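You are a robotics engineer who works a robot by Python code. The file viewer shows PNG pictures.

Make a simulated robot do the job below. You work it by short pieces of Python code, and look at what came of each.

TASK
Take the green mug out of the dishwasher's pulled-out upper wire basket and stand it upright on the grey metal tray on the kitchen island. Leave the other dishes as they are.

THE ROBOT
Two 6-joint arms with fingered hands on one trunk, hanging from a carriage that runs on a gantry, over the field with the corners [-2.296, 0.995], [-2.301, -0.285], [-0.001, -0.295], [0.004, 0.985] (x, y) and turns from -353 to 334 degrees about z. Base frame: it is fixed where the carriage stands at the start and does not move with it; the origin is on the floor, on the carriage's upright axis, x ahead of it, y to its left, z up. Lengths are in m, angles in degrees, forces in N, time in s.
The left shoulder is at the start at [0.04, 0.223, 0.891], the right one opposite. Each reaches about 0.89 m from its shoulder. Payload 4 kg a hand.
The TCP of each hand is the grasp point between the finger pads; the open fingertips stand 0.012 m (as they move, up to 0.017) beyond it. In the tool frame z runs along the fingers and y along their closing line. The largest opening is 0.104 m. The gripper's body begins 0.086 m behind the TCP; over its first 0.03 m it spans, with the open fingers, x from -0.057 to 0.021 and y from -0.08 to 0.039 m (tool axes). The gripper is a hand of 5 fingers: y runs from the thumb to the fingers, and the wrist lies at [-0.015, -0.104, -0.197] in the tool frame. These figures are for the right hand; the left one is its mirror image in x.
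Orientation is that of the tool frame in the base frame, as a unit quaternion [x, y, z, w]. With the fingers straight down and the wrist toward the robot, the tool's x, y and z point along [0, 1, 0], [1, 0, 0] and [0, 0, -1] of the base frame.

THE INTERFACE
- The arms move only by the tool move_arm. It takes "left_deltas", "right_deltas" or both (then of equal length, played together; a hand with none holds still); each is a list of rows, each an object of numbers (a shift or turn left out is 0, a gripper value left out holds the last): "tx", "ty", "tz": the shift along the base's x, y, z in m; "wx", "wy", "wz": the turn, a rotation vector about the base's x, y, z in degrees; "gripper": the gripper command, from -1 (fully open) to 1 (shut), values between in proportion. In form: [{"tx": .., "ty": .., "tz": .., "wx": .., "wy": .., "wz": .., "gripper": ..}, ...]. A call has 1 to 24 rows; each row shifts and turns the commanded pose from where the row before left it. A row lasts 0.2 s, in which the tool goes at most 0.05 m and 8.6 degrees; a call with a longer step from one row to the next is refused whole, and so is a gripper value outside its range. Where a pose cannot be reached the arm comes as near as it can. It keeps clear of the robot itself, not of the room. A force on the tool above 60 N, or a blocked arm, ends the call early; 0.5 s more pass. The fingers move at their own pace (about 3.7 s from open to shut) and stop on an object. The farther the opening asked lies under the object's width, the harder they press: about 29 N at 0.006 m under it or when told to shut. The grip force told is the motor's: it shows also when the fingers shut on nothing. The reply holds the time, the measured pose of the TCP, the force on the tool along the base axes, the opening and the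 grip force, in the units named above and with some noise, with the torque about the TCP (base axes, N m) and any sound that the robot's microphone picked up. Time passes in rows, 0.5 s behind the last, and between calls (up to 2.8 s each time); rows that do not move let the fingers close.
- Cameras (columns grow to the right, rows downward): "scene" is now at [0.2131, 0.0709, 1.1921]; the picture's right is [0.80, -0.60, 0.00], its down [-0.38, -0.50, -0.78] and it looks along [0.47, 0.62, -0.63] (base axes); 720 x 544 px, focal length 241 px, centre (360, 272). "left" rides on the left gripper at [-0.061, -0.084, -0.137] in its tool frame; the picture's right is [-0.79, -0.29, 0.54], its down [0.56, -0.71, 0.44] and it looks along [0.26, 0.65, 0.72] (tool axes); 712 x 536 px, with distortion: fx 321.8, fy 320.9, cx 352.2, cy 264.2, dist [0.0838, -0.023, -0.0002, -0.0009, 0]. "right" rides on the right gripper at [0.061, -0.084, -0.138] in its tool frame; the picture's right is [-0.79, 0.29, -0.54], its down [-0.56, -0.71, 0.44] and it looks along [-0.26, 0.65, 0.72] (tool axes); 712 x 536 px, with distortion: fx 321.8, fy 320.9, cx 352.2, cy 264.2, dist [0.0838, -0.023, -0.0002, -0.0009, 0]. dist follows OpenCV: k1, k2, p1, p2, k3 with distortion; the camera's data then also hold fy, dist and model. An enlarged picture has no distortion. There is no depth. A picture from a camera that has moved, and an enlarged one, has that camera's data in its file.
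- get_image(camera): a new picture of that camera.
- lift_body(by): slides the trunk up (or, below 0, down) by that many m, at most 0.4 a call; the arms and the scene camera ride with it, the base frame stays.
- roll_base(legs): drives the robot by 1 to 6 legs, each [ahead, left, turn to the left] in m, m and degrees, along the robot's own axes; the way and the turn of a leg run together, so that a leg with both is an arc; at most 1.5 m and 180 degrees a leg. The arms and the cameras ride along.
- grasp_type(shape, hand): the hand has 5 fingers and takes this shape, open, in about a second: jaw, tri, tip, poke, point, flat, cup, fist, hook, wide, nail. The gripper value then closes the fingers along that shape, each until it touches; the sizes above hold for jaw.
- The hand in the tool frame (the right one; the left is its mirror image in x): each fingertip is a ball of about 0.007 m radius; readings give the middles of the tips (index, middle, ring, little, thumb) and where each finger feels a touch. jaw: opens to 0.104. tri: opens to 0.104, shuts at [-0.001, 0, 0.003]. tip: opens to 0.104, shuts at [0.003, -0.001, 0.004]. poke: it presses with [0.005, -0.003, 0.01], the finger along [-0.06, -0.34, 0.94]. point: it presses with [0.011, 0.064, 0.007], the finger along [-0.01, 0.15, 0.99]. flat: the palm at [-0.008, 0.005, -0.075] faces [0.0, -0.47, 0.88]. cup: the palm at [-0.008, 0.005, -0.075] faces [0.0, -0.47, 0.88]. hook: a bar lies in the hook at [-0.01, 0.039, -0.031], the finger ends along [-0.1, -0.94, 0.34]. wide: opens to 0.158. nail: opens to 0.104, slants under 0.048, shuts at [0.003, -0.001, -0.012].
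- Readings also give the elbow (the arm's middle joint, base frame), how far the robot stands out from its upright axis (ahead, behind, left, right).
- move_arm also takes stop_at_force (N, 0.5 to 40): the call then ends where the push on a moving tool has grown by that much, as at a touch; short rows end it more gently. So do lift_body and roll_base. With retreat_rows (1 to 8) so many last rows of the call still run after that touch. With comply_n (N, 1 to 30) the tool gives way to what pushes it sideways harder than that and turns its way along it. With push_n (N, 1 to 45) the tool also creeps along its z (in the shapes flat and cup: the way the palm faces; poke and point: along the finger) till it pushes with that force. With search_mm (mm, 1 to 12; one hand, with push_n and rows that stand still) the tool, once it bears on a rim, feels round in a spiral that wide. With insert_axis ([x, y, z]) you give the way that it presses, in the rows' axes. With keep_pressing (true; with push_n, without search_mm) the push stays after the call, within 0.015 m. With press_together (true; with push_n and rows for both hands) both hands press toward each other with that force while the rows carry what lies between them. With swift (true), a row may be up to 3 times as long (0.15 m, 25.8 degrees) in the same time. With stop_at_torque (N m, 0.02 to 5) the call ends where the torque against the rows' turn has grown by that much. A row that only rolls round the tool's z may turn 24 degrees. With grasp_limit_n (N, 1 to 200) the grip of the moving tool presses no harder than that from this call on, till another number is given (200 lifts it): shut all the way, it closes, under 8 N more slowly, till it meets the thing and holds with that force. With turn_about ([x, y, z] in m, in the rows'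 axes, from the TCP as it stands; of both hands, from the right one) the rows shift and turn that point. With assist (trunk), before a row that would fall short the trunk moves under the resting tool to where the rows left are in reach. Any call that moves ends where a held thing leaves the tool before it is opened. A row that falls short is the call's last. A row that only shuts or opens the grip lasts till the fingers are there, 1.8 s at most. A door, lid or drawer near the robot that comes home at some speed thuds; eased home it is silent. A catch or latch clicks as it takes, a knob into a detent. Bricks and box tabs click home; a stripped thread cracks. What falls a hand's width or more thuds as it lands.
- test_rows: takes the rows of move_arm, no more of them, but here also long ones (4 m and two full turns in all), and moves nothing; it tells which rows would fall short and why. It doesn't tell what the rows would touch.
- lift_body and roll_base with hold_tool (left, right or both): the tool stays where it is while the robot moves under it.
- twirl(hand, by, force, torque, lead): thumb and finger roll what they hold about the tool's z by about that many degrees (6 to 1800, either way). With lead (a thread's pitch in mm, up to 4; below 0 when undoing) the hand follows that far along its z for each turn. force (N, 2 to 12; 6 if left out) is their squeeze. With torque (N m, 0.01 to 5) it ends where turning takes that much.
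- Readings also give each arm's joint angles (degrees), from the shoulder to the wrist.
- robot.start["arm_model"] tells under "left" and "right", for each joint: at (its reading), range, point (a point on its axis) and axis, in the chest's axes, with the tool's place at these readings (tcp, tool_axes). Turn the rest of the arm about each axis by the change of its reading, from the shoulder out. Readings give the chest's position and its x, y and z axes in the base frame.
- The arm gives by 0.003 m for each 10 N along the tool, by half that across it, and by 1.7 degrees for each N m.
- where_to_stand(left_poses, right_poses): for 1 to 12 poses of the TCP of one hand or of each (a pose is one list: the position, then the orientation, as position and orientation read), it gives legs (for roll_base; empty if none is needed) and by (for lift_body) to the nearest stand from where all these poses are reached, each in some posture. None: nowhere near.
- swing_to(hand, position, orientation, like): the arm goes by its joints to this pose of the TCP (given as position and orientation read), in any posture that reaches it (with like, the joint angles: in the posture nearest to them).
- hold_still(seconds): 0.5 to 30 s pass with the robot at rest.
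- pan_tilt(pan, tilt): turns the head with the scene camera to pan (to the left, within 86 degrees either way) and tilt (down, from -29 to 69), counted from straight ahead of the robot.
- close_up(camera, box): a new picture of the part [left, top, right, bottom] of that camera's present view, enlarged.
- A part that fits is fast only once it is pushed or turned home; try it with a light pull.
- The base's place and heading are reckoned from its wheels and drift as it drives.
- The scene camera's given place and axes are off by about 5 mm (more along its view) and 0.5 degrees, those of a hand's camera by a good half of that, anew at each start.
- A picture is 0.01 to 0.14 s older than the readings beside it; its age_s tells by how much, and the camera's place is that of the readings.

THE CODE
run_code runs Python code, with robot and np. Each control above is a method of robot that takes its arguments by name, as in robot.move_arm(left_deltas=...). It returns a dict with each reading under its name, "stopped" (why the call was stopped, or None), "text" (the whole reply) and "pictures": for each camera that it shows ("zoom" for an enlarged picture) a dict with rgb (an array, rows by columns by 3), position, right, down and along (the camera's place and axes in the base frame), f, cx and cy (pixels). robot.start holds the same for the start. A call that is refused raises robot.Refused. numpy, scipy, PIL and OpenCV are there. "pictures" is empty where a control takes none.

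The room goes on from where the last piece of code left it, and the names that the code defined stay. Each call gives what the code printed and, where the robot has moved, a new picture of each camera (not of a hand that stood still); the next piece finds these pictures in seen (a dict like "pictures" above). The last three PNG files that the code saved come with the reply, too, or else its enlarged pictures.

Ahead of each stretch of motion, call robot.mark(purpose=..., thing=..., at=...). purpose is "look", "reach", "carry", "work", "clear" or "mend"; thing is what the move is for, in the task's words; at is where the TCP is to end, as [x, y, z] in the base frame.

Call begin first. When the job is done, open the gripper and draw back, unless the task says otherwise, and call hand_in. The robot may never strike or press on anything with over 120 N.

Request:
begin()

```text
The code runs in /workdir/runs/start0.
t: 0.0
left_position: [0.6282, 0.2229, 1.13]
left_orientation: [0.707, 0.708, -0.001, 0.001]
left_force: [0.4, 0.5, 0.5]
left_ft_torque: [0.0, -0.01, -0.03]
left_gripper_width: 0.1034
left_grip_force: 0.1
left_shape: jaw
left_fingertips: [[-0.0107, 0.0579, 0.0027], [0.0104, 0.0597, 0.0037], [0.0314, 0.0591, 0.0006], [0.0552, 0.0551, -0.0177], [-0.0001, -0.0583, 0.0022]]
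left_joint angles: [118.6, -4.3, 0.0, 28.3, -0.6, -109.9, 4.1]
left_elbow: [0.327, 0.1992, 1.0823]
right_position: [0.459, -0.4984, 1.1014]
right_orientation: [0.707, 0.707, -0.001, 0.0]
right_force: [0.0, 0.0, 0.6]
right_ft_torque: [-0.01, 0.02, -0.02]
right_gripper_width: 0.1036
right_grip_force: 0.1
right_shape: jaw
right_fingertips: [[0.011, 0.0574, 0.0033], [-0.0097, 0.0592, 0.0036], [-0.0308, 0.0597, 0.0001], [-0.0552, 0.0545, -0.0174], [0.0, -0.0586, 0.0015]]
right_joint angles: [-3.5, 139.6, 0.0, 56.7, -30.4, 77.0, 158.6]
right_elbow: [0.0837, -0.4427, 1.1502]
trunk travel left (down, up): [-0.144, 0.656]
robot x, y, heading: [-0.0013, -0.0035, 0.1]
stands out: [0.704, 0.094, 0.286, 0.618]
chest position: [0.0005, -0.0004, 0.8913]
chest axes: [[1.0, 0.0, 0.0], [0.0, 1.0, 0.0], [0.0, 0.0, 1.0]]
head pan, tilt: [53.1, 38.8]
at 0 s; pictures: scene, right, left
```

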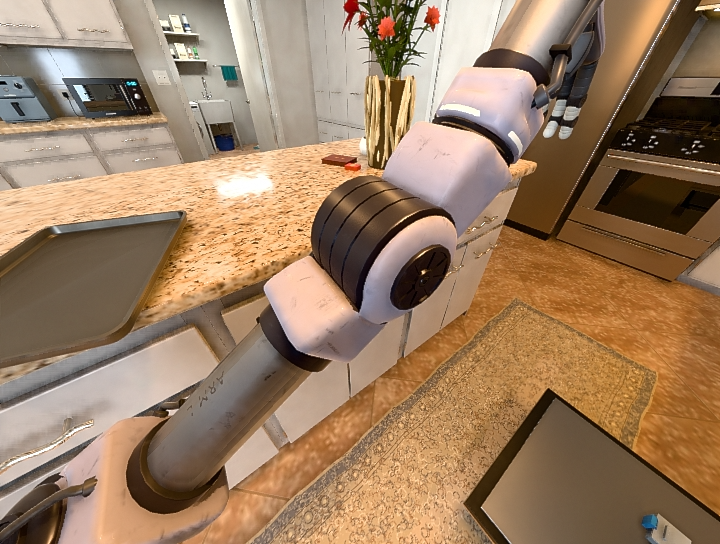

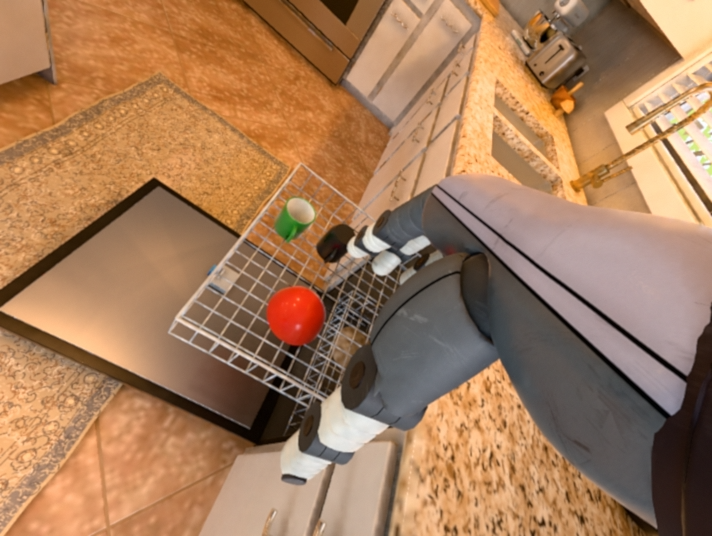

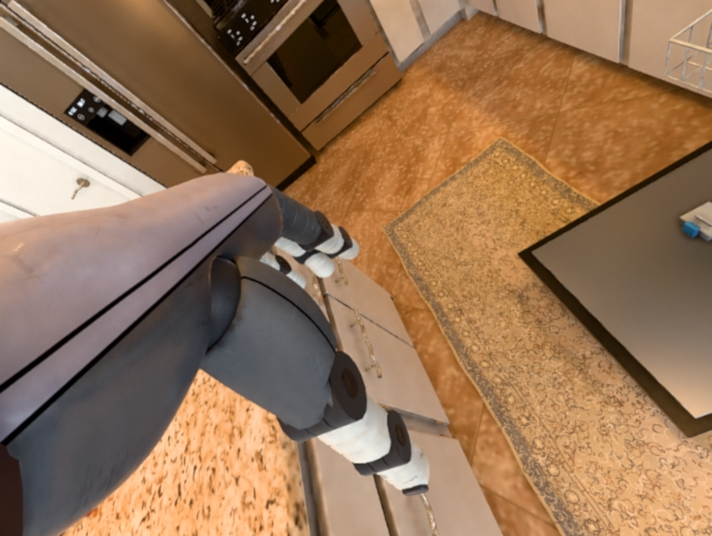

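```python
import pprint
s=robot.start
for k,v in s.items():
    if k not in('pictures','text'):
        print(k); pprint.pprint(v,width=160)
for c,p in s['pictures'].items():
    print(c,{k:v for k,v in p.items() if k!='rgb'})
print([m for m in dir(robot) if not m.startswith('_')])
```

```text
stopped
None
t
0.0
left_position
[0.6282, 0.2229, 1.13]
left_orientation
[0.707, 0.708, -0.001, 0.001]
left_force
[0.4, 0.5, 0.5]
left_ft_torque
[0.0, -0.01, -0.03]
left_gripper_width
0.1034
left_grip_force
0.1
left_shape
'jaw'
left_fingertips
[[-0.0107, 0.0579, 0.0027], [0.0104, 0.0597, 0.0037], [0.0314, 0.0591, 0.0006], [0.0552, 0.0551, -0.0177], [-0.0001, -0.0583, 0.0022]]
left_joint angles
[118.6, -4.3, 0.0, 28.3, -0.6, -109.9, 4.1]
left_elbow
[0.327, 0.1992, 1.0823]
right_position
[0.459, -0.4984, 1.1014]
right_orientation
[0.707, 0.707, -0.001, 0.0]
right_force
[0.0, 0.0, 0.6]
right_ft_torque
[-0.01, 0.02, -0.02]
right_gripper_width
0.1036
right_grip_force
0.1
right_shape
'jaw'
right_fingertips
[[0.011, 0.0574, 0.0033], [-0.0097, 0.0592, 0.0036], [-0.0308, 0.0597, 0.0001], [-0.0552, 0.0545, -0.0174], [0.0, -0.0586, 0.0015]]
right_joint angles
[-3.5, 139.6, 0.0, 56.7, -30.4, 77.0, 158.6]
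right_elbow
[0.0837, -0.4427, 1.1502]
trunk travel left (down, up)
[-0.144, 0.656]
robot x, y, heading
[-0.0013, -0.0035, 0.1]
stands out
[0.704, 0.094, 0.286, 0.618]
chest position
[0.0005, -0.0004, 0.8913]
chest axes
[[1.0, 0.0, 0.0], [0.0, 1.0, 0.0], [0.0, 0.0, 1.0]]
head pan, tilt
[53.1, 38.8]
arm_model
{'left': {'at': [118.65, -4.29, 0.0, 28.3, -0.6, -109.94, 4.1],
          'axis': [[0.0, -1.0, 0.0],
                   [-0.4794, 0.0, 0.8776],
                   [0.0, 0.0, 0.0],
                   [-0.0656, -0.9972, -0.0358],
                   [-0.5433, 0.0658, -0.837],
                   [-0.0569, -0.9975, -0.0416],
                   [-0.6022, 0.0011, 0.7983]],
          'point': [[0.04, 0.1524, 0.0],
                    [0.04, 0.223, 0.0],
                    [0.1303, 0.2153, 0.0494],
                    [0.3266, 0.1973, 0.1911],
                    [0.4057, 0.1897, 0.2573],
                    [0.5233, 0.2383, 0.4357],
                    [0.5564, 0.2382, 0.3918]],
          'range': [[-66.0, 170.0], [-23.0, 147.0], [0.0, 0.0], [2.0, 144.0], [-164.0, 164.0], [-115.0, 115.0], [-172.0, 172.0]],
          'slides': [False, False, False, False, False, False, False],
          'tcp': [0.6279, 0.223, 0.2385],
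          'tool_axes': [[-0.0002, 1.0, -0.0015], [1.0, 0.0002, 0.0005], [0.0005, -0.0015, -1.0]]},
 'right': {'at': [-3.49, 139.64, 0.0, 56.73, -30.36, 76.99, 158.62],
           'axis': [[0.0, -1.0, 0.0],
                    [-0.9981, 0.0, 0.0609],
                    [0.0, 0.0, 0.0],
                    [0.0395, 0.762, 0.6463],
                    [0.8601, -0.3552, 0.3663],
                    [0.2912, 0.9312, 0.2194],
                    [0.6019, -0.0001, -0.7986]],
           'point': [[0.04, -0.1523, 0.0],
                     [0.04, -0.223, 0.0],
                     [0.0448, -0.2898, 0.0785],
                     [0.0862, -0.4458, 0.2599],
                     [0.1558, -0.4973, 0.3164],
                     [0.3546, -0.5137, 0.407],
                     [0.3877, -0.5137, 0.3631]],
           'range': [[-66.0, 170.0], [-23.0, 147.0], [0.0, 0.0], [2.0, 144.0], [-164.0, 164.0], [-115.0, 115.0], [-172.0, 172.0]],
           'slides': [False, False, False, False, False, False, False],
           'tcp': [0.4591, -0.4987, 0.2098],
           'tool_axes': [[0.0001, 1.0, -0.0001], [1.0, -0.0001, 0.0001], [0.0001, -0.0001, -1.0]]}}
scene {'position': array([0.2131, 0.0709, 1.1921]), 'right': array([ 0.7999, -0.6001,  0.    ]), 'down': array([-0.376 , -0.5011, -0.7795]), 'along': array([ 0.4678,  0.6235, -0.6265]), 'f': 241.3, 'cx': 360.0, 'cy': 272.0, 'age_s': 0.034}
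right {'position': array([ 0.3763, -0.4389,  1.2383]), 'right': array([ 0.2884, -0.7887,  0.543 ]), 'down': array([-0.7066, -0.5579, -0.4353]), 'along': array([ 0.6462, -0.2581, -0.7181]), 'f': 321.8, 'cx': 352.2, 'cy': 264.2, 'fy': 320.9, 'dist': array([ 0.0838, -0.023 , -0.0002, -0.0009,  0.    ]), 'model': 'radial', 'age_s': 0.041}
left {'position': array([0.5442, 0.1616, 1.2677]), 'right': array([-0.2876, -0.7908, -0.5403]), 'down': array([-0.7063,  0.5561, -0.4379]), 'along': array([ 0.6467,  0.2557, -0.7186]), 'f': 321.8, 'cx': 352.2, 'cy': 264.2, 'fy': 320.9, 'dist': array([ 0.0838, -0.023 , -0.0002, -0.0009,  0.    ]), 'model': 'radial', 'age_s': 0.039}
['Refused', 'start']
at 0 s; pictures: none, as the robot has not moved
```

```python
from PIL import Image
import cv2
from scipy.spatial.transform import Rotation as R
def save(p,n): Image.fromarray(np.asarray(p['rgb']).astype(np.uint8)).save(n)
def ray(p,u,v):
    if p.get('dist') is not None:
        K=np.array([[p['f'],0,p['cx']],[0,p.get('fy',p['f']),p['cy']],[0,0,1.]])
        x,y=cv2.undistortPoints(np.array([[[u,v]]],float),K,np.array(p['dist'],float))[0,0]
    else:
        x=(u-p['cx'])/p['f']; y=(v-p['cy'])/p.get('fy',p['f'])
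    d=np.array(p['along'])+x*np.array(p['right'])+y*np.array(p['down'])
    return np.array(p['position'],float),d/np.linalg.norm(d)
def proj(p,X):
    X=np.atleast_2d(X)-np.array(p['position'])
    x=X@np.array(p['right']);y=X@np.array(p['down']);z=X@np.array(p['along'])
    x=x/z;y=y/z
    if p.get('dist') is not None:
        k1,k2,p1,p2,k3=p['dist'];r2=x*x+y*y;g=1+k1*r2+k2*r2**2+k3*r2**3
        x,y=x*g+2*p1*x*y+p2*(r2+2*x*x),y*g+p1*(r2+2*y*y)+2*p2*x*y
    return np.stack([p['cx']+p['f']*x,p['cy']+p.get('fy',p['f'])*y],1)
def atz(p,u,v,z):
    o,d=ray(p,u,v);return o+d*(z-o[2])/d[2]
def tri(*rs):
    A=np.zeros((3,3));b=np.zeros(3)
    for o,d in rs:
        M=np.eye(3)-np.outer(d,d);A+=M;b+=M@o
    X=np.linalg.solve(A,b)
    return X,[float(np.linalg.norm(np.cross(X-o,d))) for o,d in rs]
P0=dict(robot.start['pictures'])
z_r0=robot.close_up(camera='right',box=[240,170,360,260])['pictures']['zoom'];save(z_r0,'z_r0.png')
print({k:v for k,v in z_r0.items() if k!='rgb'},z_r0['rgb'].shape)
z_t0=robot.close_up(camera='scene',box=[0,190,260,386])['pictures']['zoom'];save(z_t0,'z_t0.png')
robot.mark(purpose='look',thing='green mug',at=[0.459,-0.498,1.101])
r=robot.pan_tilt(pan=-38,tilt=42)
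print(r['text'])
```

```text
{'position': array([ 0.3763, -0.4389,  1.2383]), 'right': array([ 0.2884, -0.7887,  0.543 ]), 'down': array([-0.7066, -0.5579, -0.4353]), 'along': array([ 0.6462, -0.2581, -0.7181]), 'f': 1927.7, 'cx': 665.2, 'cy': 562.5, 'age_s': 0.041} (539, 712, 3)
t: 2.1
left_position: [0.6282, 0.2229, 1.13]
left_orientation: [0.707, 0.708, -0.001, 0.001]
left_force: [-0.2, -0.1, -0.3]
left_ft_torque: [0.02, -0.03, 0.0]
left_gripper_width: 0.1034
left_grip_force: 0.0
left_shape: jaw
left_fingertips: [[-0.0107, 0.0579, 0.0027], [0.0104, 0.0597, 0.0037], [0.0314, 0.0591, 0.0006], [0.0552, 0.0551, -0.0177], [-0.0001, -0.0583, 0.0022]]
left_joint angles: [118.6, -4.3, 0.0, 28.3, -0.6, -109.9, 4.1]
left_elbow: [0.327, 0.1992, 1.0823]
right_position: [0.459, -0.4984, 1.1014]
right_orientation: [0.707, 0.707, -0.001, 0.0]
right_force: [-1.0, -0.3, -0.2]
right_ft_torque: [0.03, 0.01, -0.01]
right_gripper_width: 0.1036
right_grip_force: 0.0
right_shape: jaw
right_fingertips: [[0.011, 0.0574, 0.0033], [-0.0097, 0.0592, 0.0036], [-0.0308, 0.0597, 0.0001], [-0.0552, 0.0545, -0.0174], [0.0, -0.0586, 0.0015]]
right_joint angles: [-3.5, 139.6, 0.0, 56.7, -30.4, 77.0, 158.6]
right_elbow: [0.0837, -0.4427, 1.1502]
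trunk travel left (down, up): [-0.144, 0.656]
robot x, y, heading: [-0.0013, -0.0035, 0.1]
stands out: [0.704, 0.094, 0.286, 0.618]
chest position: [0.0005, -0.0004, 0.8913]
chest axes: [[1.0, 0.0, 0.0], [0.0, 1.0, 0.0], [0.0, 0.0, 1.0]]
head pan, tilt: [-38.0, 41.9]
at 2 s; pictures: scene, z_r0.png, z_t0.png
```

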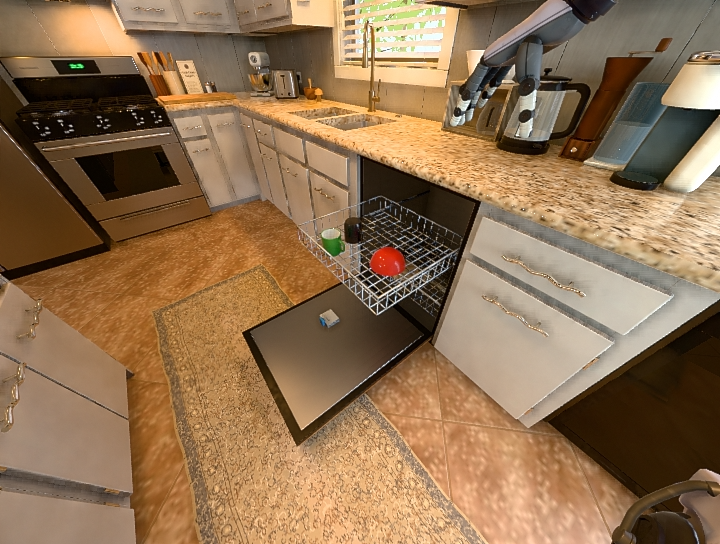

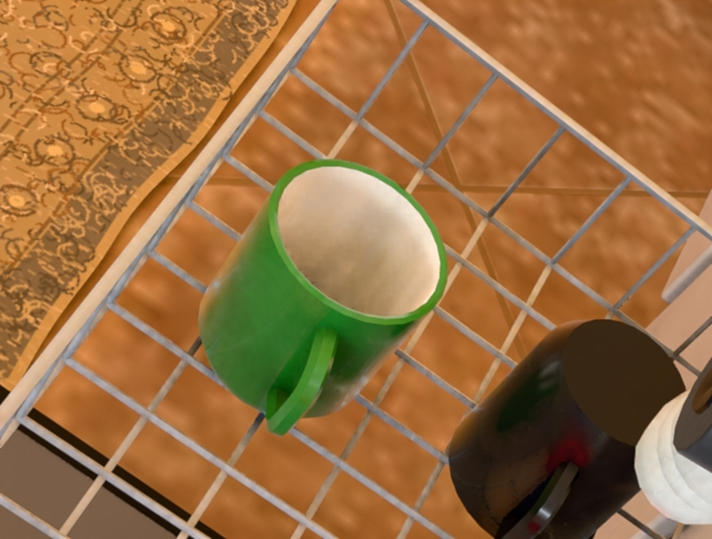

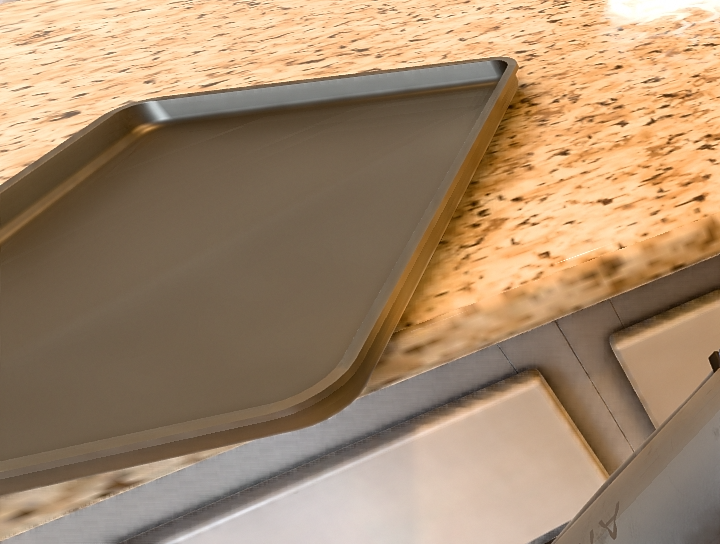

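```python
S1=seen['scene']
print({k:v for k,v in S1.items() if k!='rgb'})
z_s1=robot.close_up(camera='scene',box=[290,195,410,285])['pictures']['zoom'];save(z_s1,'z_s1.png')
z_s2=robot.close_up(camera='scene',box=[280,170,490,328])['pictures']['zoom'];save(z_s2,'z_s2.png')
z_r2=robot.close_up(camera='right',box=[130,150,490,420])['pictures']['zoom'];save(z_r2,'z_r2.png')
```

```text
{'position': array([ 0.228 , -0.0531,  1.1873]), 'right': array([-0.616 , -0.7877,  0.    ]), 'down': array([-0.5261,  0.4114, -0.7443]), 'along': array([ 0.5863, -0.4585, -0.6679]), 'f': 241.3, 'cx': 360.0, 'cy': 272.0, 'age_s': 0.025}
at 2 s; pictures: z_s1.png, z_s2.png, z_r2.png
```

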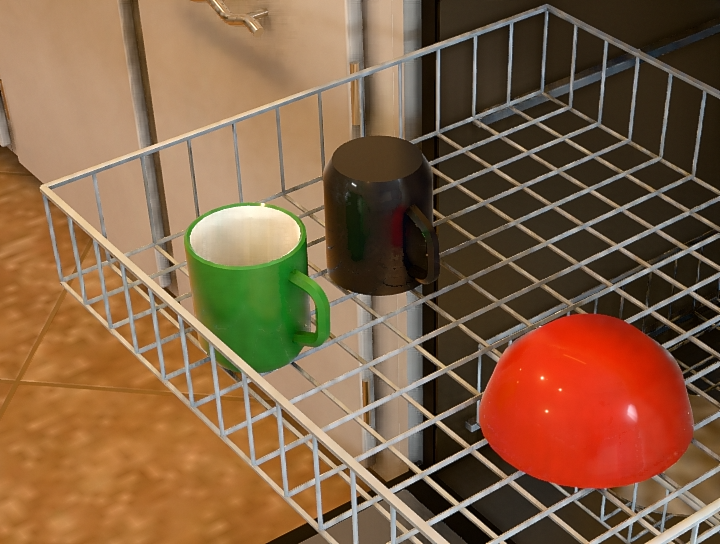

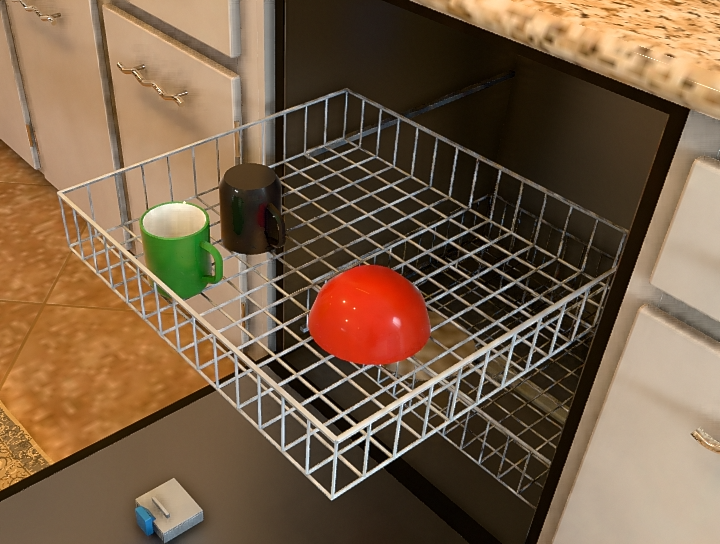

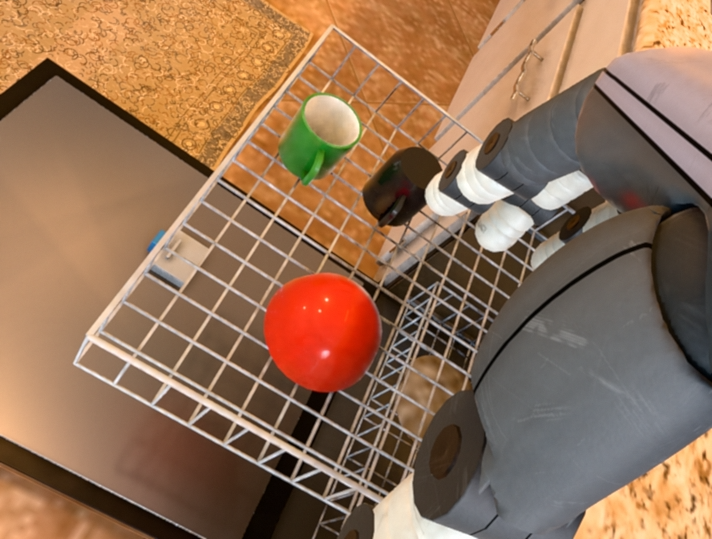

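```python
np.set_printoptions(precision=4,suppress=True)
print('rim c',tri(ray(z_s1,246,235),ray(z_r0,358,241)))
print('far front top corner',tri(ray(z_s2,59,192),ray(z_r2,333,27)))
print('near front top corner',tri(ray(z_s2,337,438),ray(z_r2,89,335)))
print('near front bottom corner',tri(ray(z_s2,333,497),ray(z_r2,75,364)))
print('black top',tri(ray(z_s1,377,159),ray(z_r0,625,383)))
print('handle top',tri(ray(z_s1,296,276),ray(z_r0,327,332)))
print('door corner',tri(ray(S1,243,332),ray(P0['right'],154,178),ray(P0['left'],518,254),ray(P0['scene'],549,388)))
from scipy.optimize import least_squares
# enlarge for rim
for p,n,b in((z_s1,'a.png',(170,180,350,390)),(z_r0,'b.png',(180,140,470,450))):
    im=Image.fromarray(p['rgb']).crop(b); k=4 if n=='a.png' else 3
    im.resize((im.width*k,im.height*k),Image.BICUBIC).save(n)
```

```text
rim c (array([ 0.9515, -0.4704,  0.652 ]), [1.542452591846336e-05, 1.542452591847282e-05])
far front top corner (array([ 1.1186, -0.4032,  0.6343]), [0.0012859760543678831, 0.001285976054367368])
near front top corner (array([ 0.5838, -0.4003,  0.6413]), [0.0013741435076296414, 0.0013741435076296126])
near front bottom corner (array([ 0.5835, -0.4009,  0.5576]), [0.0011636709604151184, 0.0011636709604152255])
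black top (array([ 0.9785, -0.6006,  0.651 ]), [0.00019567272915906609, 0.0001956727291591529])
handle top (array([ 0.9113, -0.4812,  0.6373]), [0.001507668900505732, 0.001507668900505821])
door corner (array([ 1.1399, -0.0216,  0.1625]), [0.004369522718145949, 0.0032652008874669773, 0.0040362575844920465, 0.009879147185985246])
at 2 s; pictures: a.png, b.png
```

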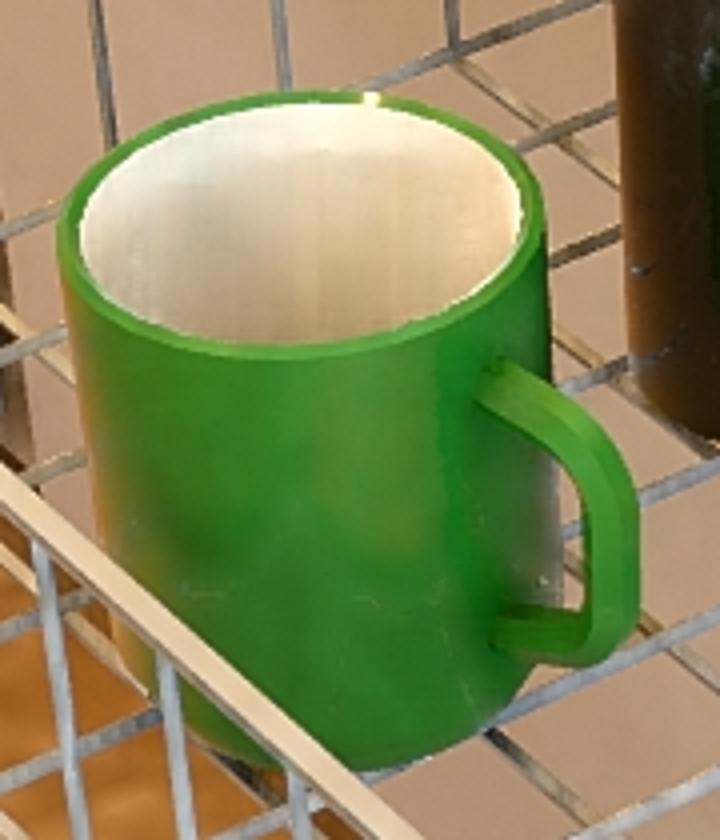

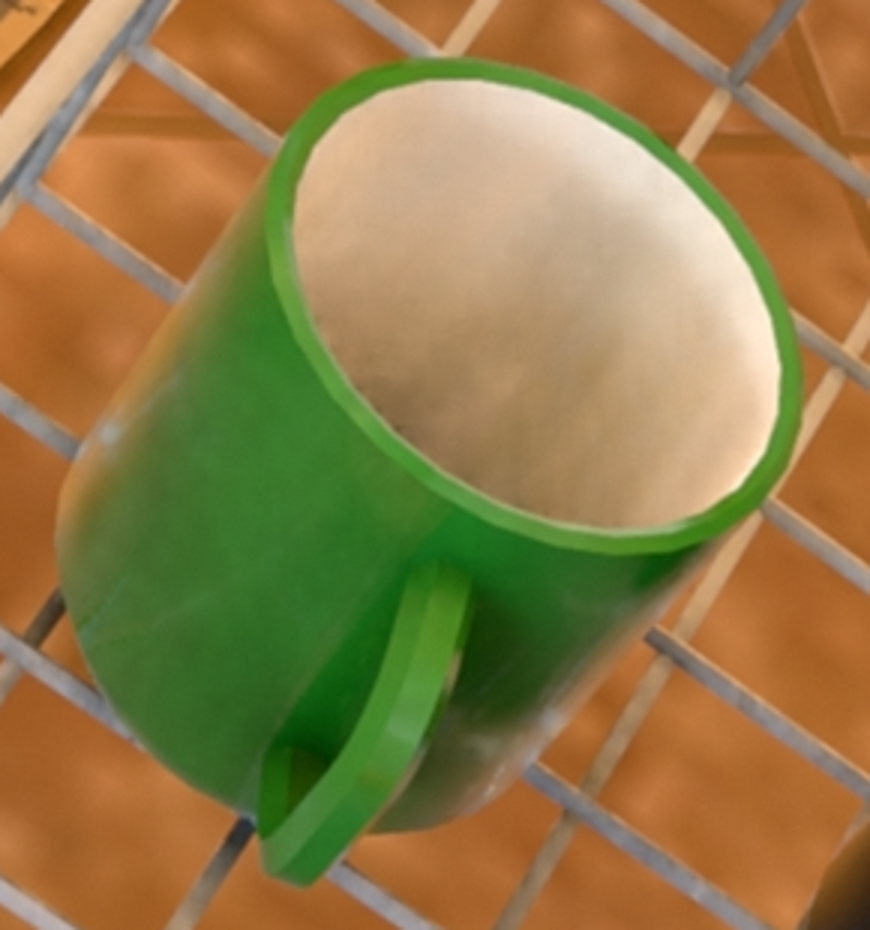

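```python
def inner_contour(p,seed):
    im=p['rgb'].astype(int)
    m=((im[...,1]-im[...,0])<8).astype(np.uint8)
    n,l=cv2.connectedComponents(m,connectivity=4)
    mm=(l==l[seed[1],seed[0]]).astype(np.uint8)
    c=max(cv2.findContours(mm,cv2.RETR_EXTERNAL,cv2.CHAIN_APPROX_NONE)[0],key=len)[:,0,:].astype(float)
    return c
c1=inner_contour(z_s1,(246,235));c2=inner_contour(z_r0,(358,241));print(len(c1),len(c2))
def fitcirc(views,x0):
    rs=[[ray(p,*uv) for uv in c[::3]] for p,c in views]
    def f(x):
        out=[]
        for rr in rs:
            for o,d in rr:
                X=o+d*(x[2]-o[2])/d[2];out.append(np.hypot(*(X[:2]-x[:2]))-x[3])
        return out
    s=least_squares(f,x0,loss='soft_l1',f_scale=0.001);return s.x,np.std(s.fun)
print(fitcirc([(z_s1,c1),(z_r0,c2)],[0.95,-0.47,0.652,0.037]))
for uv in [(170+57/4,180+235/4),(170+547/4,180+215/4),(170+300/4,180+360/4)]:
    X=atz(z_s1,*uv,0.652);print(X,np.hypot(X[0]-.9515,X[1]+.4704))
print('handle outer',tri(ray(z_s1,170+625/4,180+500/4),ray(z_r0,180+362/3,140+775/3)))
print('island corner',tri(ray(P0['scene'],536,163),ray(P0['left'],243,162)))
for z in (0.90,0.92,0.94):
    print(z,[atz(z_t0,*uv,z) for uv in [(515,58),(128,100),(345,400)]])
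print('vase',atz(P0['scene'],388,168,0.91))
print('counter edge',[atz(S1,*uv,0.91) for uv in [(360,145),(480,187),(719,268)]])
print('things',[atz(S1,*uv,0.91) for uv in [(522,152),(575,160),(635,187),(680,192),(460,132)]])
def Rtool(az,t,p=0):
    y=np.array([np.cos(np.radians(az)),np.sin(np.radians(az)),0]);z=np.array([0,0,-1.]);x=np.cross(y,z)
    M=np.stack([x,y,z],1)
    return M@R.from_euler('y',t,degrees=True).as_matrix()@R.from_euler('x',-p,degrees=True).as_matrix()
for az,t in[(-30,0),(-45,15),(-50,30),(-60,40),(-70,55)]:
    q=R.from_matrix(Rtool(az,t)).as_quat()
    r=robot.where_to_stand(right_poses=[[0.9515,-0.4704,0.625,*q],[0.9515,-0.4704,0.76,*q]])
    print(az,t,r['text'])
```

```text
2736 434
(array([ 0.5856, -0.3083,  0.9196,  0.1732]), np.float64(0.023190044924590775))
[ 0.9731 -0.4353  0.652 ] 0.04117140948154666
[ 0.9276 -0.5034  0.652 ] 0.040797804542641085
[ 0.917  -0.4473  0.652 ] 0.04153672300977361
handle outer (array([ 0.8851, -0.4872,  0.6253]), [0.0008945829425833198, 0.000894582942583604])
island corner (array([1.3264, 0.4443, 0.9418]), [0.0022912232079843075, 0.0022912232079842602])
0.9 [array([0.2038, 0.8776, 0.9   ]), array([-0.0931,  0.9882,  0.9   ]), array([0.0685, 0.452 , 0.9   ])]
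0.92 [array([0.2045, 0.8224, 0.92  ]), array([-0.0721,  0.9254,  0.92  ]), array([0.0784, 0.4259, 0.92  ])]
0.94 [array([0.2051, 0.7672, 0.94  ]), array([-0.0511,  0.8626,  0.94  ]), array([0.0883, 0.3998, 0.94  ])]
vase [0.9148 0.8184 0.91  ]
counter edge [array([ 1.0947, -0.7309,  0.91  ]), array([ 0.546 , -0.7333,  0.91  ]), array([ 0.092 , -0.7456,  0.91  ])]
things [array([ 0.6325, -1.1631,  0.91  ]), array([ 0.4702, -1.2153,  0.91  ]), array([ 0.2756, -1.0791,  0.91  ]), array([ 0.191 , -1.1326,  0.91  ]), array([ 0.9754, -1.2555,  0.91  ])]
-30 0 legs: None
by: None
-45 15 legs: [[-0.0012, -0.2916, 0.0], [0.0, 0.0, 60.0]]
by: 0.0
-50 30 legs: None
by: None
-60 40 legs: [[-0.001, -0.225, 0.0], [0.0, 0.0, 90.0]]
by: -0.1
-70 55 legs: [[-0.001, -0.225, 0.0], [0.0, 0.0, 30.0]]
by: -0.1
at 2 s; pictures: scene
```

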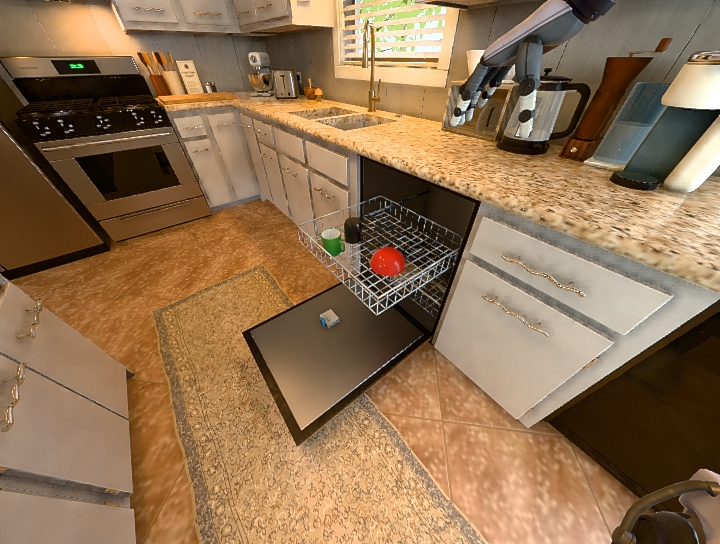

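```python
AM=robot.start['arm_model']
J=[0,1,3,4,5,6]
def rotm(a,th):
    a=np.array(a,float);a/=np.linalg.norm(a);K=np.array([[0,-a[2],a[1]],[a[2],0,-a[0]],[-a[1],a[0],0]])
    return np.eye(3)+np.sin(th)*K+(1-np.cos(th))*K@K
def fk(h,q):
    m=AM[h];Rm=np.eye(3);t=np.zeros(3);pts=[]
    for i in range(7):
        p=np.array(m['point'][i]);pts.append(Rm@p+t)
        if i==2: continue
        Ri=rotm(m['axis'][i],np.radians(q[i]-m['at'][i]))
        t=t+Rm@(p-Ri@p);Rm=Rm@Ri
    return Rm@np.array(m['tcp'])+t,Rm@np.array(m['tool_axes']).T,np.array(pts)
def chest(st):
    return np.array([st[0],st[1],st[3]]),rotm([0,0,1],np.radians(st[2]))
def ik(h,st,P,M,q0):
    c,C=chest(st);p=C.T@(np.array(P)-c);Mc=C.T@M
    rg=np.array(AM[h]['range'])[J]
    def f(x):
        q=np.zeros(7);q[J]=x;a,b,_=fk(h,q)
        return np.r_[(a-p),0.2*R.from_matrix(b@Mc.T).as_rotvec()]*100
    s=least_squares(f,np.clip(np.array(q0,float)[J],rg[:,0]+.1,rg[:,1]-.1),bounds=(rg[:,0],rg[:,1]),max_nfev=60)
    q=np.zeros(7);q[J]=s.x
    return q,np.linalg.norm(s.fun)/100,(C@fk(h,q)[2].T).T+c
rng=np.random.default_rng(0)
def allik(h,st,P,M,n=14):
    rg=np.array(AM[h]['range']);out=[]
    for i in range(n):
        q0=AM[h]['at'] if i==0 else rg[:,0]+rng.random(7)*(rg[:,1]-rg[:,0])
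        q,e,pts=ik(h,st,P,M,q0)
        if e<1e-3 and not any(np.abs(q-o[0]).max()<3 for o in out): out.append((q,pts))
    return out
import time;t0=time.time()
G=np.array([0.9515,-0.4704,0.625])
for hd in (45,65):
  for az,t in[(-30,0),(-45,15),(-50,30),(-60,40),(-70,55)]:
    print(hd,az,t)
    for q,pts in allik('right',(0,-0.28,hd,0.891),G,Rtool(az,t),10): print('   ',q.round(0),'elbow',pts[3].round(2),'wrist',pts[5].round(2))
print(time.time()-t0)
```

```text
45 -30 0
45 -45 15
    [ 60.  44.   0.  27.  -3. -62.  62.] elbow [ 0.52 -0.41  0.79] wrist [ 0.83 -0.44  0.81]
45 -50 30
    [-64. 121.   0.  63.  68. -20. 145.] elbow [ 0.52 -0.49  0.94] wrist [ 0.8  -0.46  0.79]
    [  40.   60.    0.   43. -156.   56. -111.] elbow [ 0.49 -0.53  0.78] wrist [ 0.8  -0.46  0.79]
    [ 39.  49.   0.  51.  10. -61.  81.] elbow [ 0.49 -0.48  0.73] wrist [ 0.8  -0.46  0.79]
45 -60 40
    [  32.   61.    0.   52. -161.   55.  -87.] elbow [ 0.48 -0.54  0.77] wrist [ 0.78 -0.45  0.77]
    [ 31.  49.   0.  57.   4. -59. 103.] elbow [ 0.47 -0.49  0.71] wrist [ 0.78 -0.45  0.77]
45 -70 55
    [ 24.  47.   0.  60. -11. -53. 131.] elbow [ 0.45 -0.5   0.69] wrist [ 0.76 -0.43  0.73]
65 -30 0
    [  11.   83.    0.   22. -123.   56. -146.] elbow [ 0.54 -0.45  0.86] wrist [ 0.85 -0.43  0.82]
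65 -45 15
65 -50 30
65 -60 40
65 -70 55
3.433215618133545
at 2 s; pictures: none, as the robot has not moved
```

```python
tips=np.array(robot.start['right_fingertips'])
def handpts():
    out=[]
    for i in range(4):
        t=tips[i];ch=[t,t+[0,0.005,-0.02],t+[0,0.005,-0.045],np.array([t[0]*0.88,t[1]-0.02,t[2]-0.085])]
        for a,b,ra,rb in zip(ch[:-1],ch[1:],(.007,.009,.010),(.009,.010,.011)):
            for s in np.linspace(0,1,5): out.append([*(a+(b-a)*s),ra+(rb-ra)*s])
    ch=[tips[4],np.array([0,-0.057,-0.03]),np.array([0,-0.052,-0.06]),np.array([0,-0.04,-0.11])]
    for a,b,ra,rb in zip(ch[:-1],ch[1:],(.008,.011,.014),(.011,.014,.02)):
        for s in np.linspace(0,1,5): out.append([*(a+(b-a)*s),ra+(rb-ra)*s])
    return np.array(out)
HP=handpts()
MUG=np.array([0.9515,-0.4704]);BLK=np.array([0.9785,-0.6006])
def segd(X,a,b):
    a=np.array(a);b=np.array(b);s=np.clip((X-a)@(b-a)/((b-a)@(b-a)),0,1);return np.linalg.norm(X-a-s[:,None]*(b-a),axis=1)
def clear(P,M):
    X=HP[:,:3]@M.T+P;r=HP[:,3]
    dr=np.linalg.norm(X[:,:2]-BLK,axis=1)-0.029;dz=X[:,2]-0.639
    db=np.hypot(np.maximum(dr,0),np.maximum(dz,0))-0.012-r
    dl=segd(X,[0.58,-0.4003,0.641],[1.12,-0.4032,0.635])-0.003-r
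    dh=np.minimum(segd(X,[0.911,-0.481,0.635],[0.887,-0.487,0.622]),segd(X,[0.887,-0.487,0.622],[0.887,-0.487,0.585]))-0.007-r
    return np.array([db.min(),dl.min(),dh.min()])
for az in(-20,-30,-40,-50,-60,-70):
    print(az,[ (t,list((clear(np.r_[MUG,0.627],Rtool(az,t))*1000).round().astype(int).tolist())) for t in(0,10,20,30,40,50)])
G=np.r_[MUG,0.627]
t0=time.time()
for az,t in[(-35,15),(-45,15),(-45,22),(-50,20),(-55,25)]:
  for cz in(0.77,0.83,0.891):
    for hd in (30,38,46,54):
        st=(0,-0.28,hd,cz)
        q,e,pts=ik('right',st,G,Rtool(az,t),[-40,125,0,50,-30,40,160])
        if e<1e-3: print(az,t,cz,hd,'A',q.round(0),pts[3].round(2))
        q,e,pts=ik('right',st,G,Rtool(az,t),[-40,125,0,50,70,-30,145])
        if e<1e-3: print(az,t,cz,hd,'B',q.round(0),pts[3].round(2))
        q,e,pts=ik('right',st,G,Rtool(az,t),[50,45,0,40,0,-60,70])
        if e<1e-3: print(az,t,cz,hd,'C',q.round(0),pts[3].round(2))
print(time.time()-t0)
```

```text
-20 [(0, [12, 36, 17]), (10, [7, 38, 15]), (20, [0, 38, 14]), (30, [-9, 38, 11]), (40, [-19, 38, 8]), (50, [-22, 38, 5])]
-30 [(0, [8, 27, 25]), (10, [3, 29, 23]), (20, [-4, 29, 20]), (30, [-11, 29, 18]), (40, [-17, 29, 14]), (50, [-18, 29, 11])]
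-40 [(0, [9, 19, 32]), (10, [4, 20, 30]), (20, [-1, 21, 27]), (30, [-4, 21, 24]), (40, [-6, 21, 20]), (50, [-6, 21, 17])]
-50 [(0, [12, 12, 39]), (10, [10, 13, 37]), (20, [8, 14, 34]), (30, [5, 14, 30]), (40, [3, 14, 27]), (50, [2, 14, 23])]
-60 [(0, [13, 6, 46]), (10, [12, 7, 43]), (20, [11, 8, 40]), (30, [11, 8, 37]), (40, [11, 9, 33]), (50, [11, 9, 29])]
-70 [(0, [18, 2, 47]), (10, [18, 3, 46]), (20, [18, 3, 46]), (30, [17, 4, 43]), (40, [17, 4, 39]), (50, [17, 5, 35])]
-35 15 0.77 46 B [-52. 127.   0.  50. 117. -37.  73.] [ 0.51 -0.47  0.87]
-35 15 0.77 46 C [ 69.  48.   0.  36.   2. -74.  45.] [ 0.53 -0.42  0.72]
-35 15 0.77 54 B [-26. 106.   0.  60.  84. -48.  80.] [ 0.51 -0.52  0.84]
-35 15 0.77 54 C [ 48.  65.   0.  49.  22. -78.  52.] [ 0.53 -0.46  0.7 ]
-35 15 0.83 46 B [-60. 127.   0.  51. 116. -30.  78.] [ 0.52 -0.46  0.91]
-35 15 0.83 46 C [ 60.  49.   0.  38.   7. -69.  49.] [ 0.52 -0.43  0.74]
-35 15 0.83 54 B [-35. 105.   0.  60.  83. -40.  86.] [ 0.52 -0.51  0.89]
-35 15 0.83 54 C [ 34.  66.   0.  52.  29. -71.  59.] [ 0.52 -0.48  0.73]
-35 15 0.891 46 C [ 54.  48.   0.  35.   9. -62.  51.] [ 0.51 -0.44  0.78]
-35 15 0.891 54 B [-53. 109.   0.  58.  90. -28.  92.] [ 0.53 -0.48  0.93]
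-35 15 0.891 54 C [ 28.  64.   0.  49.  29. -64.  62.] [ 0.51 -0.48  0.77]
-45 15 0.77 46 B [-54. 129.   0.  50. 113. -41.  86.] [ 0.51 -0.45  0.87]
-45 15 0.77 46 C [ 72.  46.   0.  32.  -7. -74.  55.] [ 0.53 -0.41  0.72]
-45 15 0.77 54 B [-31. 110.   0.  59.  84. -52.  93.] [ 0.52 -0.5   0.85]
-45 15 0.77 54 C [ 53.  61.   0.  46.  11. -81.  60.] [ 0.54 -0.43  0.7 ]
-45 15 0.83 46 A [-62. 129.   0.  51. 112. -35.  92.] [ 0.52 -0.45  0.91]
-45 15 0.83 46 B [-62. 129.   0.  51. 112. -35.  92.] [ 0.52 -0.45  0.91]
-45 15 0.83 46 C [ 62.  46.   0.  34.  -2. -71.  59.] [ 0.52 -0.42  0.75]
-45 15 0.83 54 B [-40. 109.   0.  60.  84. -44.  99.] [ 0.52 -0.49  0.89]
-45 15 0.83 54 C [ 40.  62.   0.  49.  18. -75.  67.] [ 0.52 -0.46  0.73]
-45 15 0.891 46 C [ 57.  45.   0.  30.  -1. -63.  63.] [ 0.52 -0.42  0.79]
-45 15 0.891 54 A [-56. 112.   0.  58.  89. -33. 105.] [ 0.53 -0.47  0.94]
-45 15 0.891 54 B [-56. 112.   0.  58.  89. -33. 105.] [ 0.53 -0.47  0.94]
-45 15 0.891 54 C [ 34.  60.   0.  47.  19. -68.  71.] [ 0.52 -0.46  0.77]
-45 22 0.77 38 A [-63. 141.   0.  46. 126. -33.  86.] [ 0.5  -0.45  0.87]
-45 22 0.77 38 B [-63. 141.   0.  46. 126. -33.  86.] [ 0.5  -0.45  0.87]
-45 22 0.77 38 C [ 75.  36.   0.  29.  -8. -68.  59.] [ 0.51 -0.42  0.73]
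-45 22 0.77 46 B [-46. 123.   0.  60.  97. -36. 100.] [ 0.5  -0.49  0.88]
-45 22 0.77 46 C [ 60.  50.   0.  46.   5. -76.  61.] [ 0.52 -0.44  0.69]
-45 22 0.77 54 B [-16.  99.   0.  65.  68. -55.  97.] [ 0.5  -0.54  0.82]
-45 22 0.77 54 C [ 35.  70.   0.  58.  28. -77.  73.] [ 0.52 -0.49  0.69]
-45 22 0.83 38 C [ 68.  36.   0.  30.  -5. -63.  62.] [ 0.51 -0.43  0.75]
-45 22 0.83 46 A [-54. 123.   0.  61.  93. -30. 108.] [ 0.51 -0.49  0.91]
-45 22 0.83 46 B [-54. 123.   0.  61.  93. -30. 108.] [ 0.51 -0.49  0.91]
-45 22 0.83 46 C [ 51.  50.   0.  47.   9. -71.  66.] [ 0.51 -0.45  0.72]
-45 22 0.83 54 B [-27.  99.   0.  65.  67. -46. 104.] [ 0.51 -0.54  0.86]
-45 22 0.83 54 C [ 22.  71.   0.  60.  33. -69.  81.] [ 0.51 -0.51  0.74]
-45 22 0.891 38 C [ 65.  35.   0.  24.  -6. -55.  64.] [ 0.5  -0.42  0.8 ]
-45 22 0.891 46 A [-66. 124.   0.  58.  93. -22. 115.] [ 0.52 -0.47  0.94]
-45 22 0.891 46 B [-66. 124.   0.  58.  93. -22. 115.] [ 0.52 -0.47  0.94]
-45 22 0.891 46 C [ 46.  49.   0.  44.   9. -64.  69.] [ 0.5  -0.45  0.75]
-45 22 0.891 54 A [-47. 104.   0.  63.  71. -32. 116.] [ 0.52 -0.51  0.93]
-45 22 0.891 54 B [-47. 104.   0.  63.  71. -32. 116.] [ 0.52 -0.51  0.93]
-45 22 0.891 54 C [ 18.  67.   0.  56.  31. -63.  83.] [ 0.5  -0.51  0.77]
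-50 20 0.77 38 A [-66. 143.   0.  41. 129. -39.  88.] [ 0.5  -0.43  0.85]
-50 20 0.77 38 B [-66. 143.   0.  41. 129. -39.  88.] [ 0.5  -0.43  0.85]
-50 20 0.77 38 C [ 81.  34.   0.  18. -17. -65.  64.] [ 0.51 -0.41  0.76]
-50 20 0.77 46 A [-50. 126.   0.  57. 101. -40. 102.] [ 0.51 -0.47  0.88]
-50 20 0.77 46 B [-50. 126.   0.  57. 101. -40. 102.] [ 0.51 -0.47  0.88]
-50 20 0.77 46 C [ 65.  47.   0.  40.  -3. -77.  64.] [ 0.53 -0.42  0.7 ]
-50 20 0.77 54 B [-25. 105.   0.  64.  74. -54. 103.] [ 0.51 -0.52  0.84]
-50 20 0.77 54 C [ 44.  64.   0.  53.  17. -81.  72.] [ 0.53 -0.46  0.68]
-50 20 0.83 38 C [ 73.  34.   0.  20. -14. -62.  67.] [ 0.51 -0.41  0.78]
-50 20 0.83 46 A [-57. 126.   0.  58.  98. -34. 109.] [ 0.52 -0.47  0.91]
-50 20 0.83 46 B [-57. 126.   0.  58.  98. -34. 109.] [ 0.52 -0.47  0.91]
-50 20 0.83 46 C [ 56.  48.   0.  42.   1. -72.  68.] [ 0.52 -0.43  0.73]
-50 20 0.83 54 A [-35. 105.   0.  64.  73. -46. 110.] [ 0.52 -0.51  0.88]
-50 20 0.83 54 B [-35. 105.   0.  64.  73. -46. 110.] [ 0.52 -0.51  0.88]
-50 20 0.83 54 C [ 32.  65.   0.  55.  22. -75.  79.] [ 0.52 -0.48  0.72]
-50 20 0.891 38 C [ 74.  34.   0.   8. -17. -50.  72.] [ 0.51 -0.41  0.84]
-50 20 0.891 46 C [ 51.  46.   0.  38.   2. -65.  72.] [ 0.51 -0.43  0.76]
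-50 20 0.891 54 A [-52. 108.   0.  62.  77. -35. 119.] [ 0.53 -0.49  0.93]
-50 20 0.891 54 B [-52. 108.   0.  62.  77. -35. 119.] [ 0.53 -0.49  0.93]
-50 20 0.891 54 C [ 26.  63.   0.  52.  22. -68.  82.] [ 0.51 -0.48  0.76]
-55 25 0.77 38 A [-61. 141.   0.  51. 114. -35. 107.] [ 0.5  -0.45  0.87]
-55 25 0.77 38 B [-61. 141.   0.  51. 114. -35. 107.] [ 0.5  -0.45  0.87]
-55 25 0.77 38 C [ 73.  35.   0.  31. -13. -70.  71.] [ 0.51 -0.42  0.72]
-55 25 0.77 46 A [-46. 124.   0.  63.  89. -41. 117.] [ 0.5  -0.49  0.88]
-55 25 0.77 46 B [-46. 124.   0.  63.  89. -41. 117.] [ 0.5  -0.49  0.88]
-55 25 0.77 46 C [ 59.  49.   0.  47.  -1. -78.  73.] [ 0.52 -0.43  0.68]
-55 25 0.77 54 A [-19. 100.   0.  67.  64. -58. 112.] [ 0.51 -0.54  0.82]
-55 25 0.77 54 B [-19. 100.   0.  67.  64. -58. 112.] [ 0.51 -0.54  0.82]
-55 25 0.77 54 C [ 35.  68.   0.  60.  22. -80.  85.] [ 0.52 -0.49  0.68]
-55 25 0.83 38 C [ 66.  35.   0.  32. -11. -65.  75.] [ 0.5  -0.42  0.74]
-55 25 0.83 46 A [-54. 123.   0.  63.  86. -34. 125.] [ 0.51 -0.48  0.91]
-55 25 0.83 46 B [-54. 123.   0.  63.  86. -34. 125.] [ 0.51 -0.48  0.91]
-55 25 0.83 46 C [ 50.  49.   0.  48.   2. -73.  78.] [ 0.51 -0.45  0.71]
-55 25 0.83 54 A [-30. 100.   0.  67.  63. -50. 120.] [ 0.51 -0.53  0.87]
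-55 25 0.83 54 B [-30. 100.   0.  67.  63. -50. 120.] [ 0.51 -0.53  0.87]
-55 25 0.83 54 C [ 23.  68.   0.  61.  26. -73.  92.] [ 0.51 -0.5   0.73]
-55 25 0.891 38 C [ 63.  34.   0.  26. -12. -57.  79.] [ 0.5  -0.42  0.79]
-55 25 0.891 46 A [-66. 125.   0.  60.  85. -27. 133.] [ 0.52 -0.46  0.94]
-55 25 0.891 46 B [-66. 125.   0.  60.  85. -27. 133.] [ 0.52 -0.46  0.94]
-55 25 0.891 46 C [ 45.  47.   0.  44.   2. -66.  82.] [ 0.5  -0.45  0.75]
-55 25 0.891 54 A [-48. 105.   0.  65.  67. -37. 131.] [ 0.52 -0.5   0.93]
-55 25 0.891 54 B [-48. 105.   0.  65.  67. -37. 131.] [ 0.52 -0.5   0.93]
-55 25 0.891 54 C [ 19.  64.   0.  57.  23. -67.  95.] [ 0.5  -0.5   0.76]
4.678300380706787
at 2 s; pictures: none, as the robot has not moved
```

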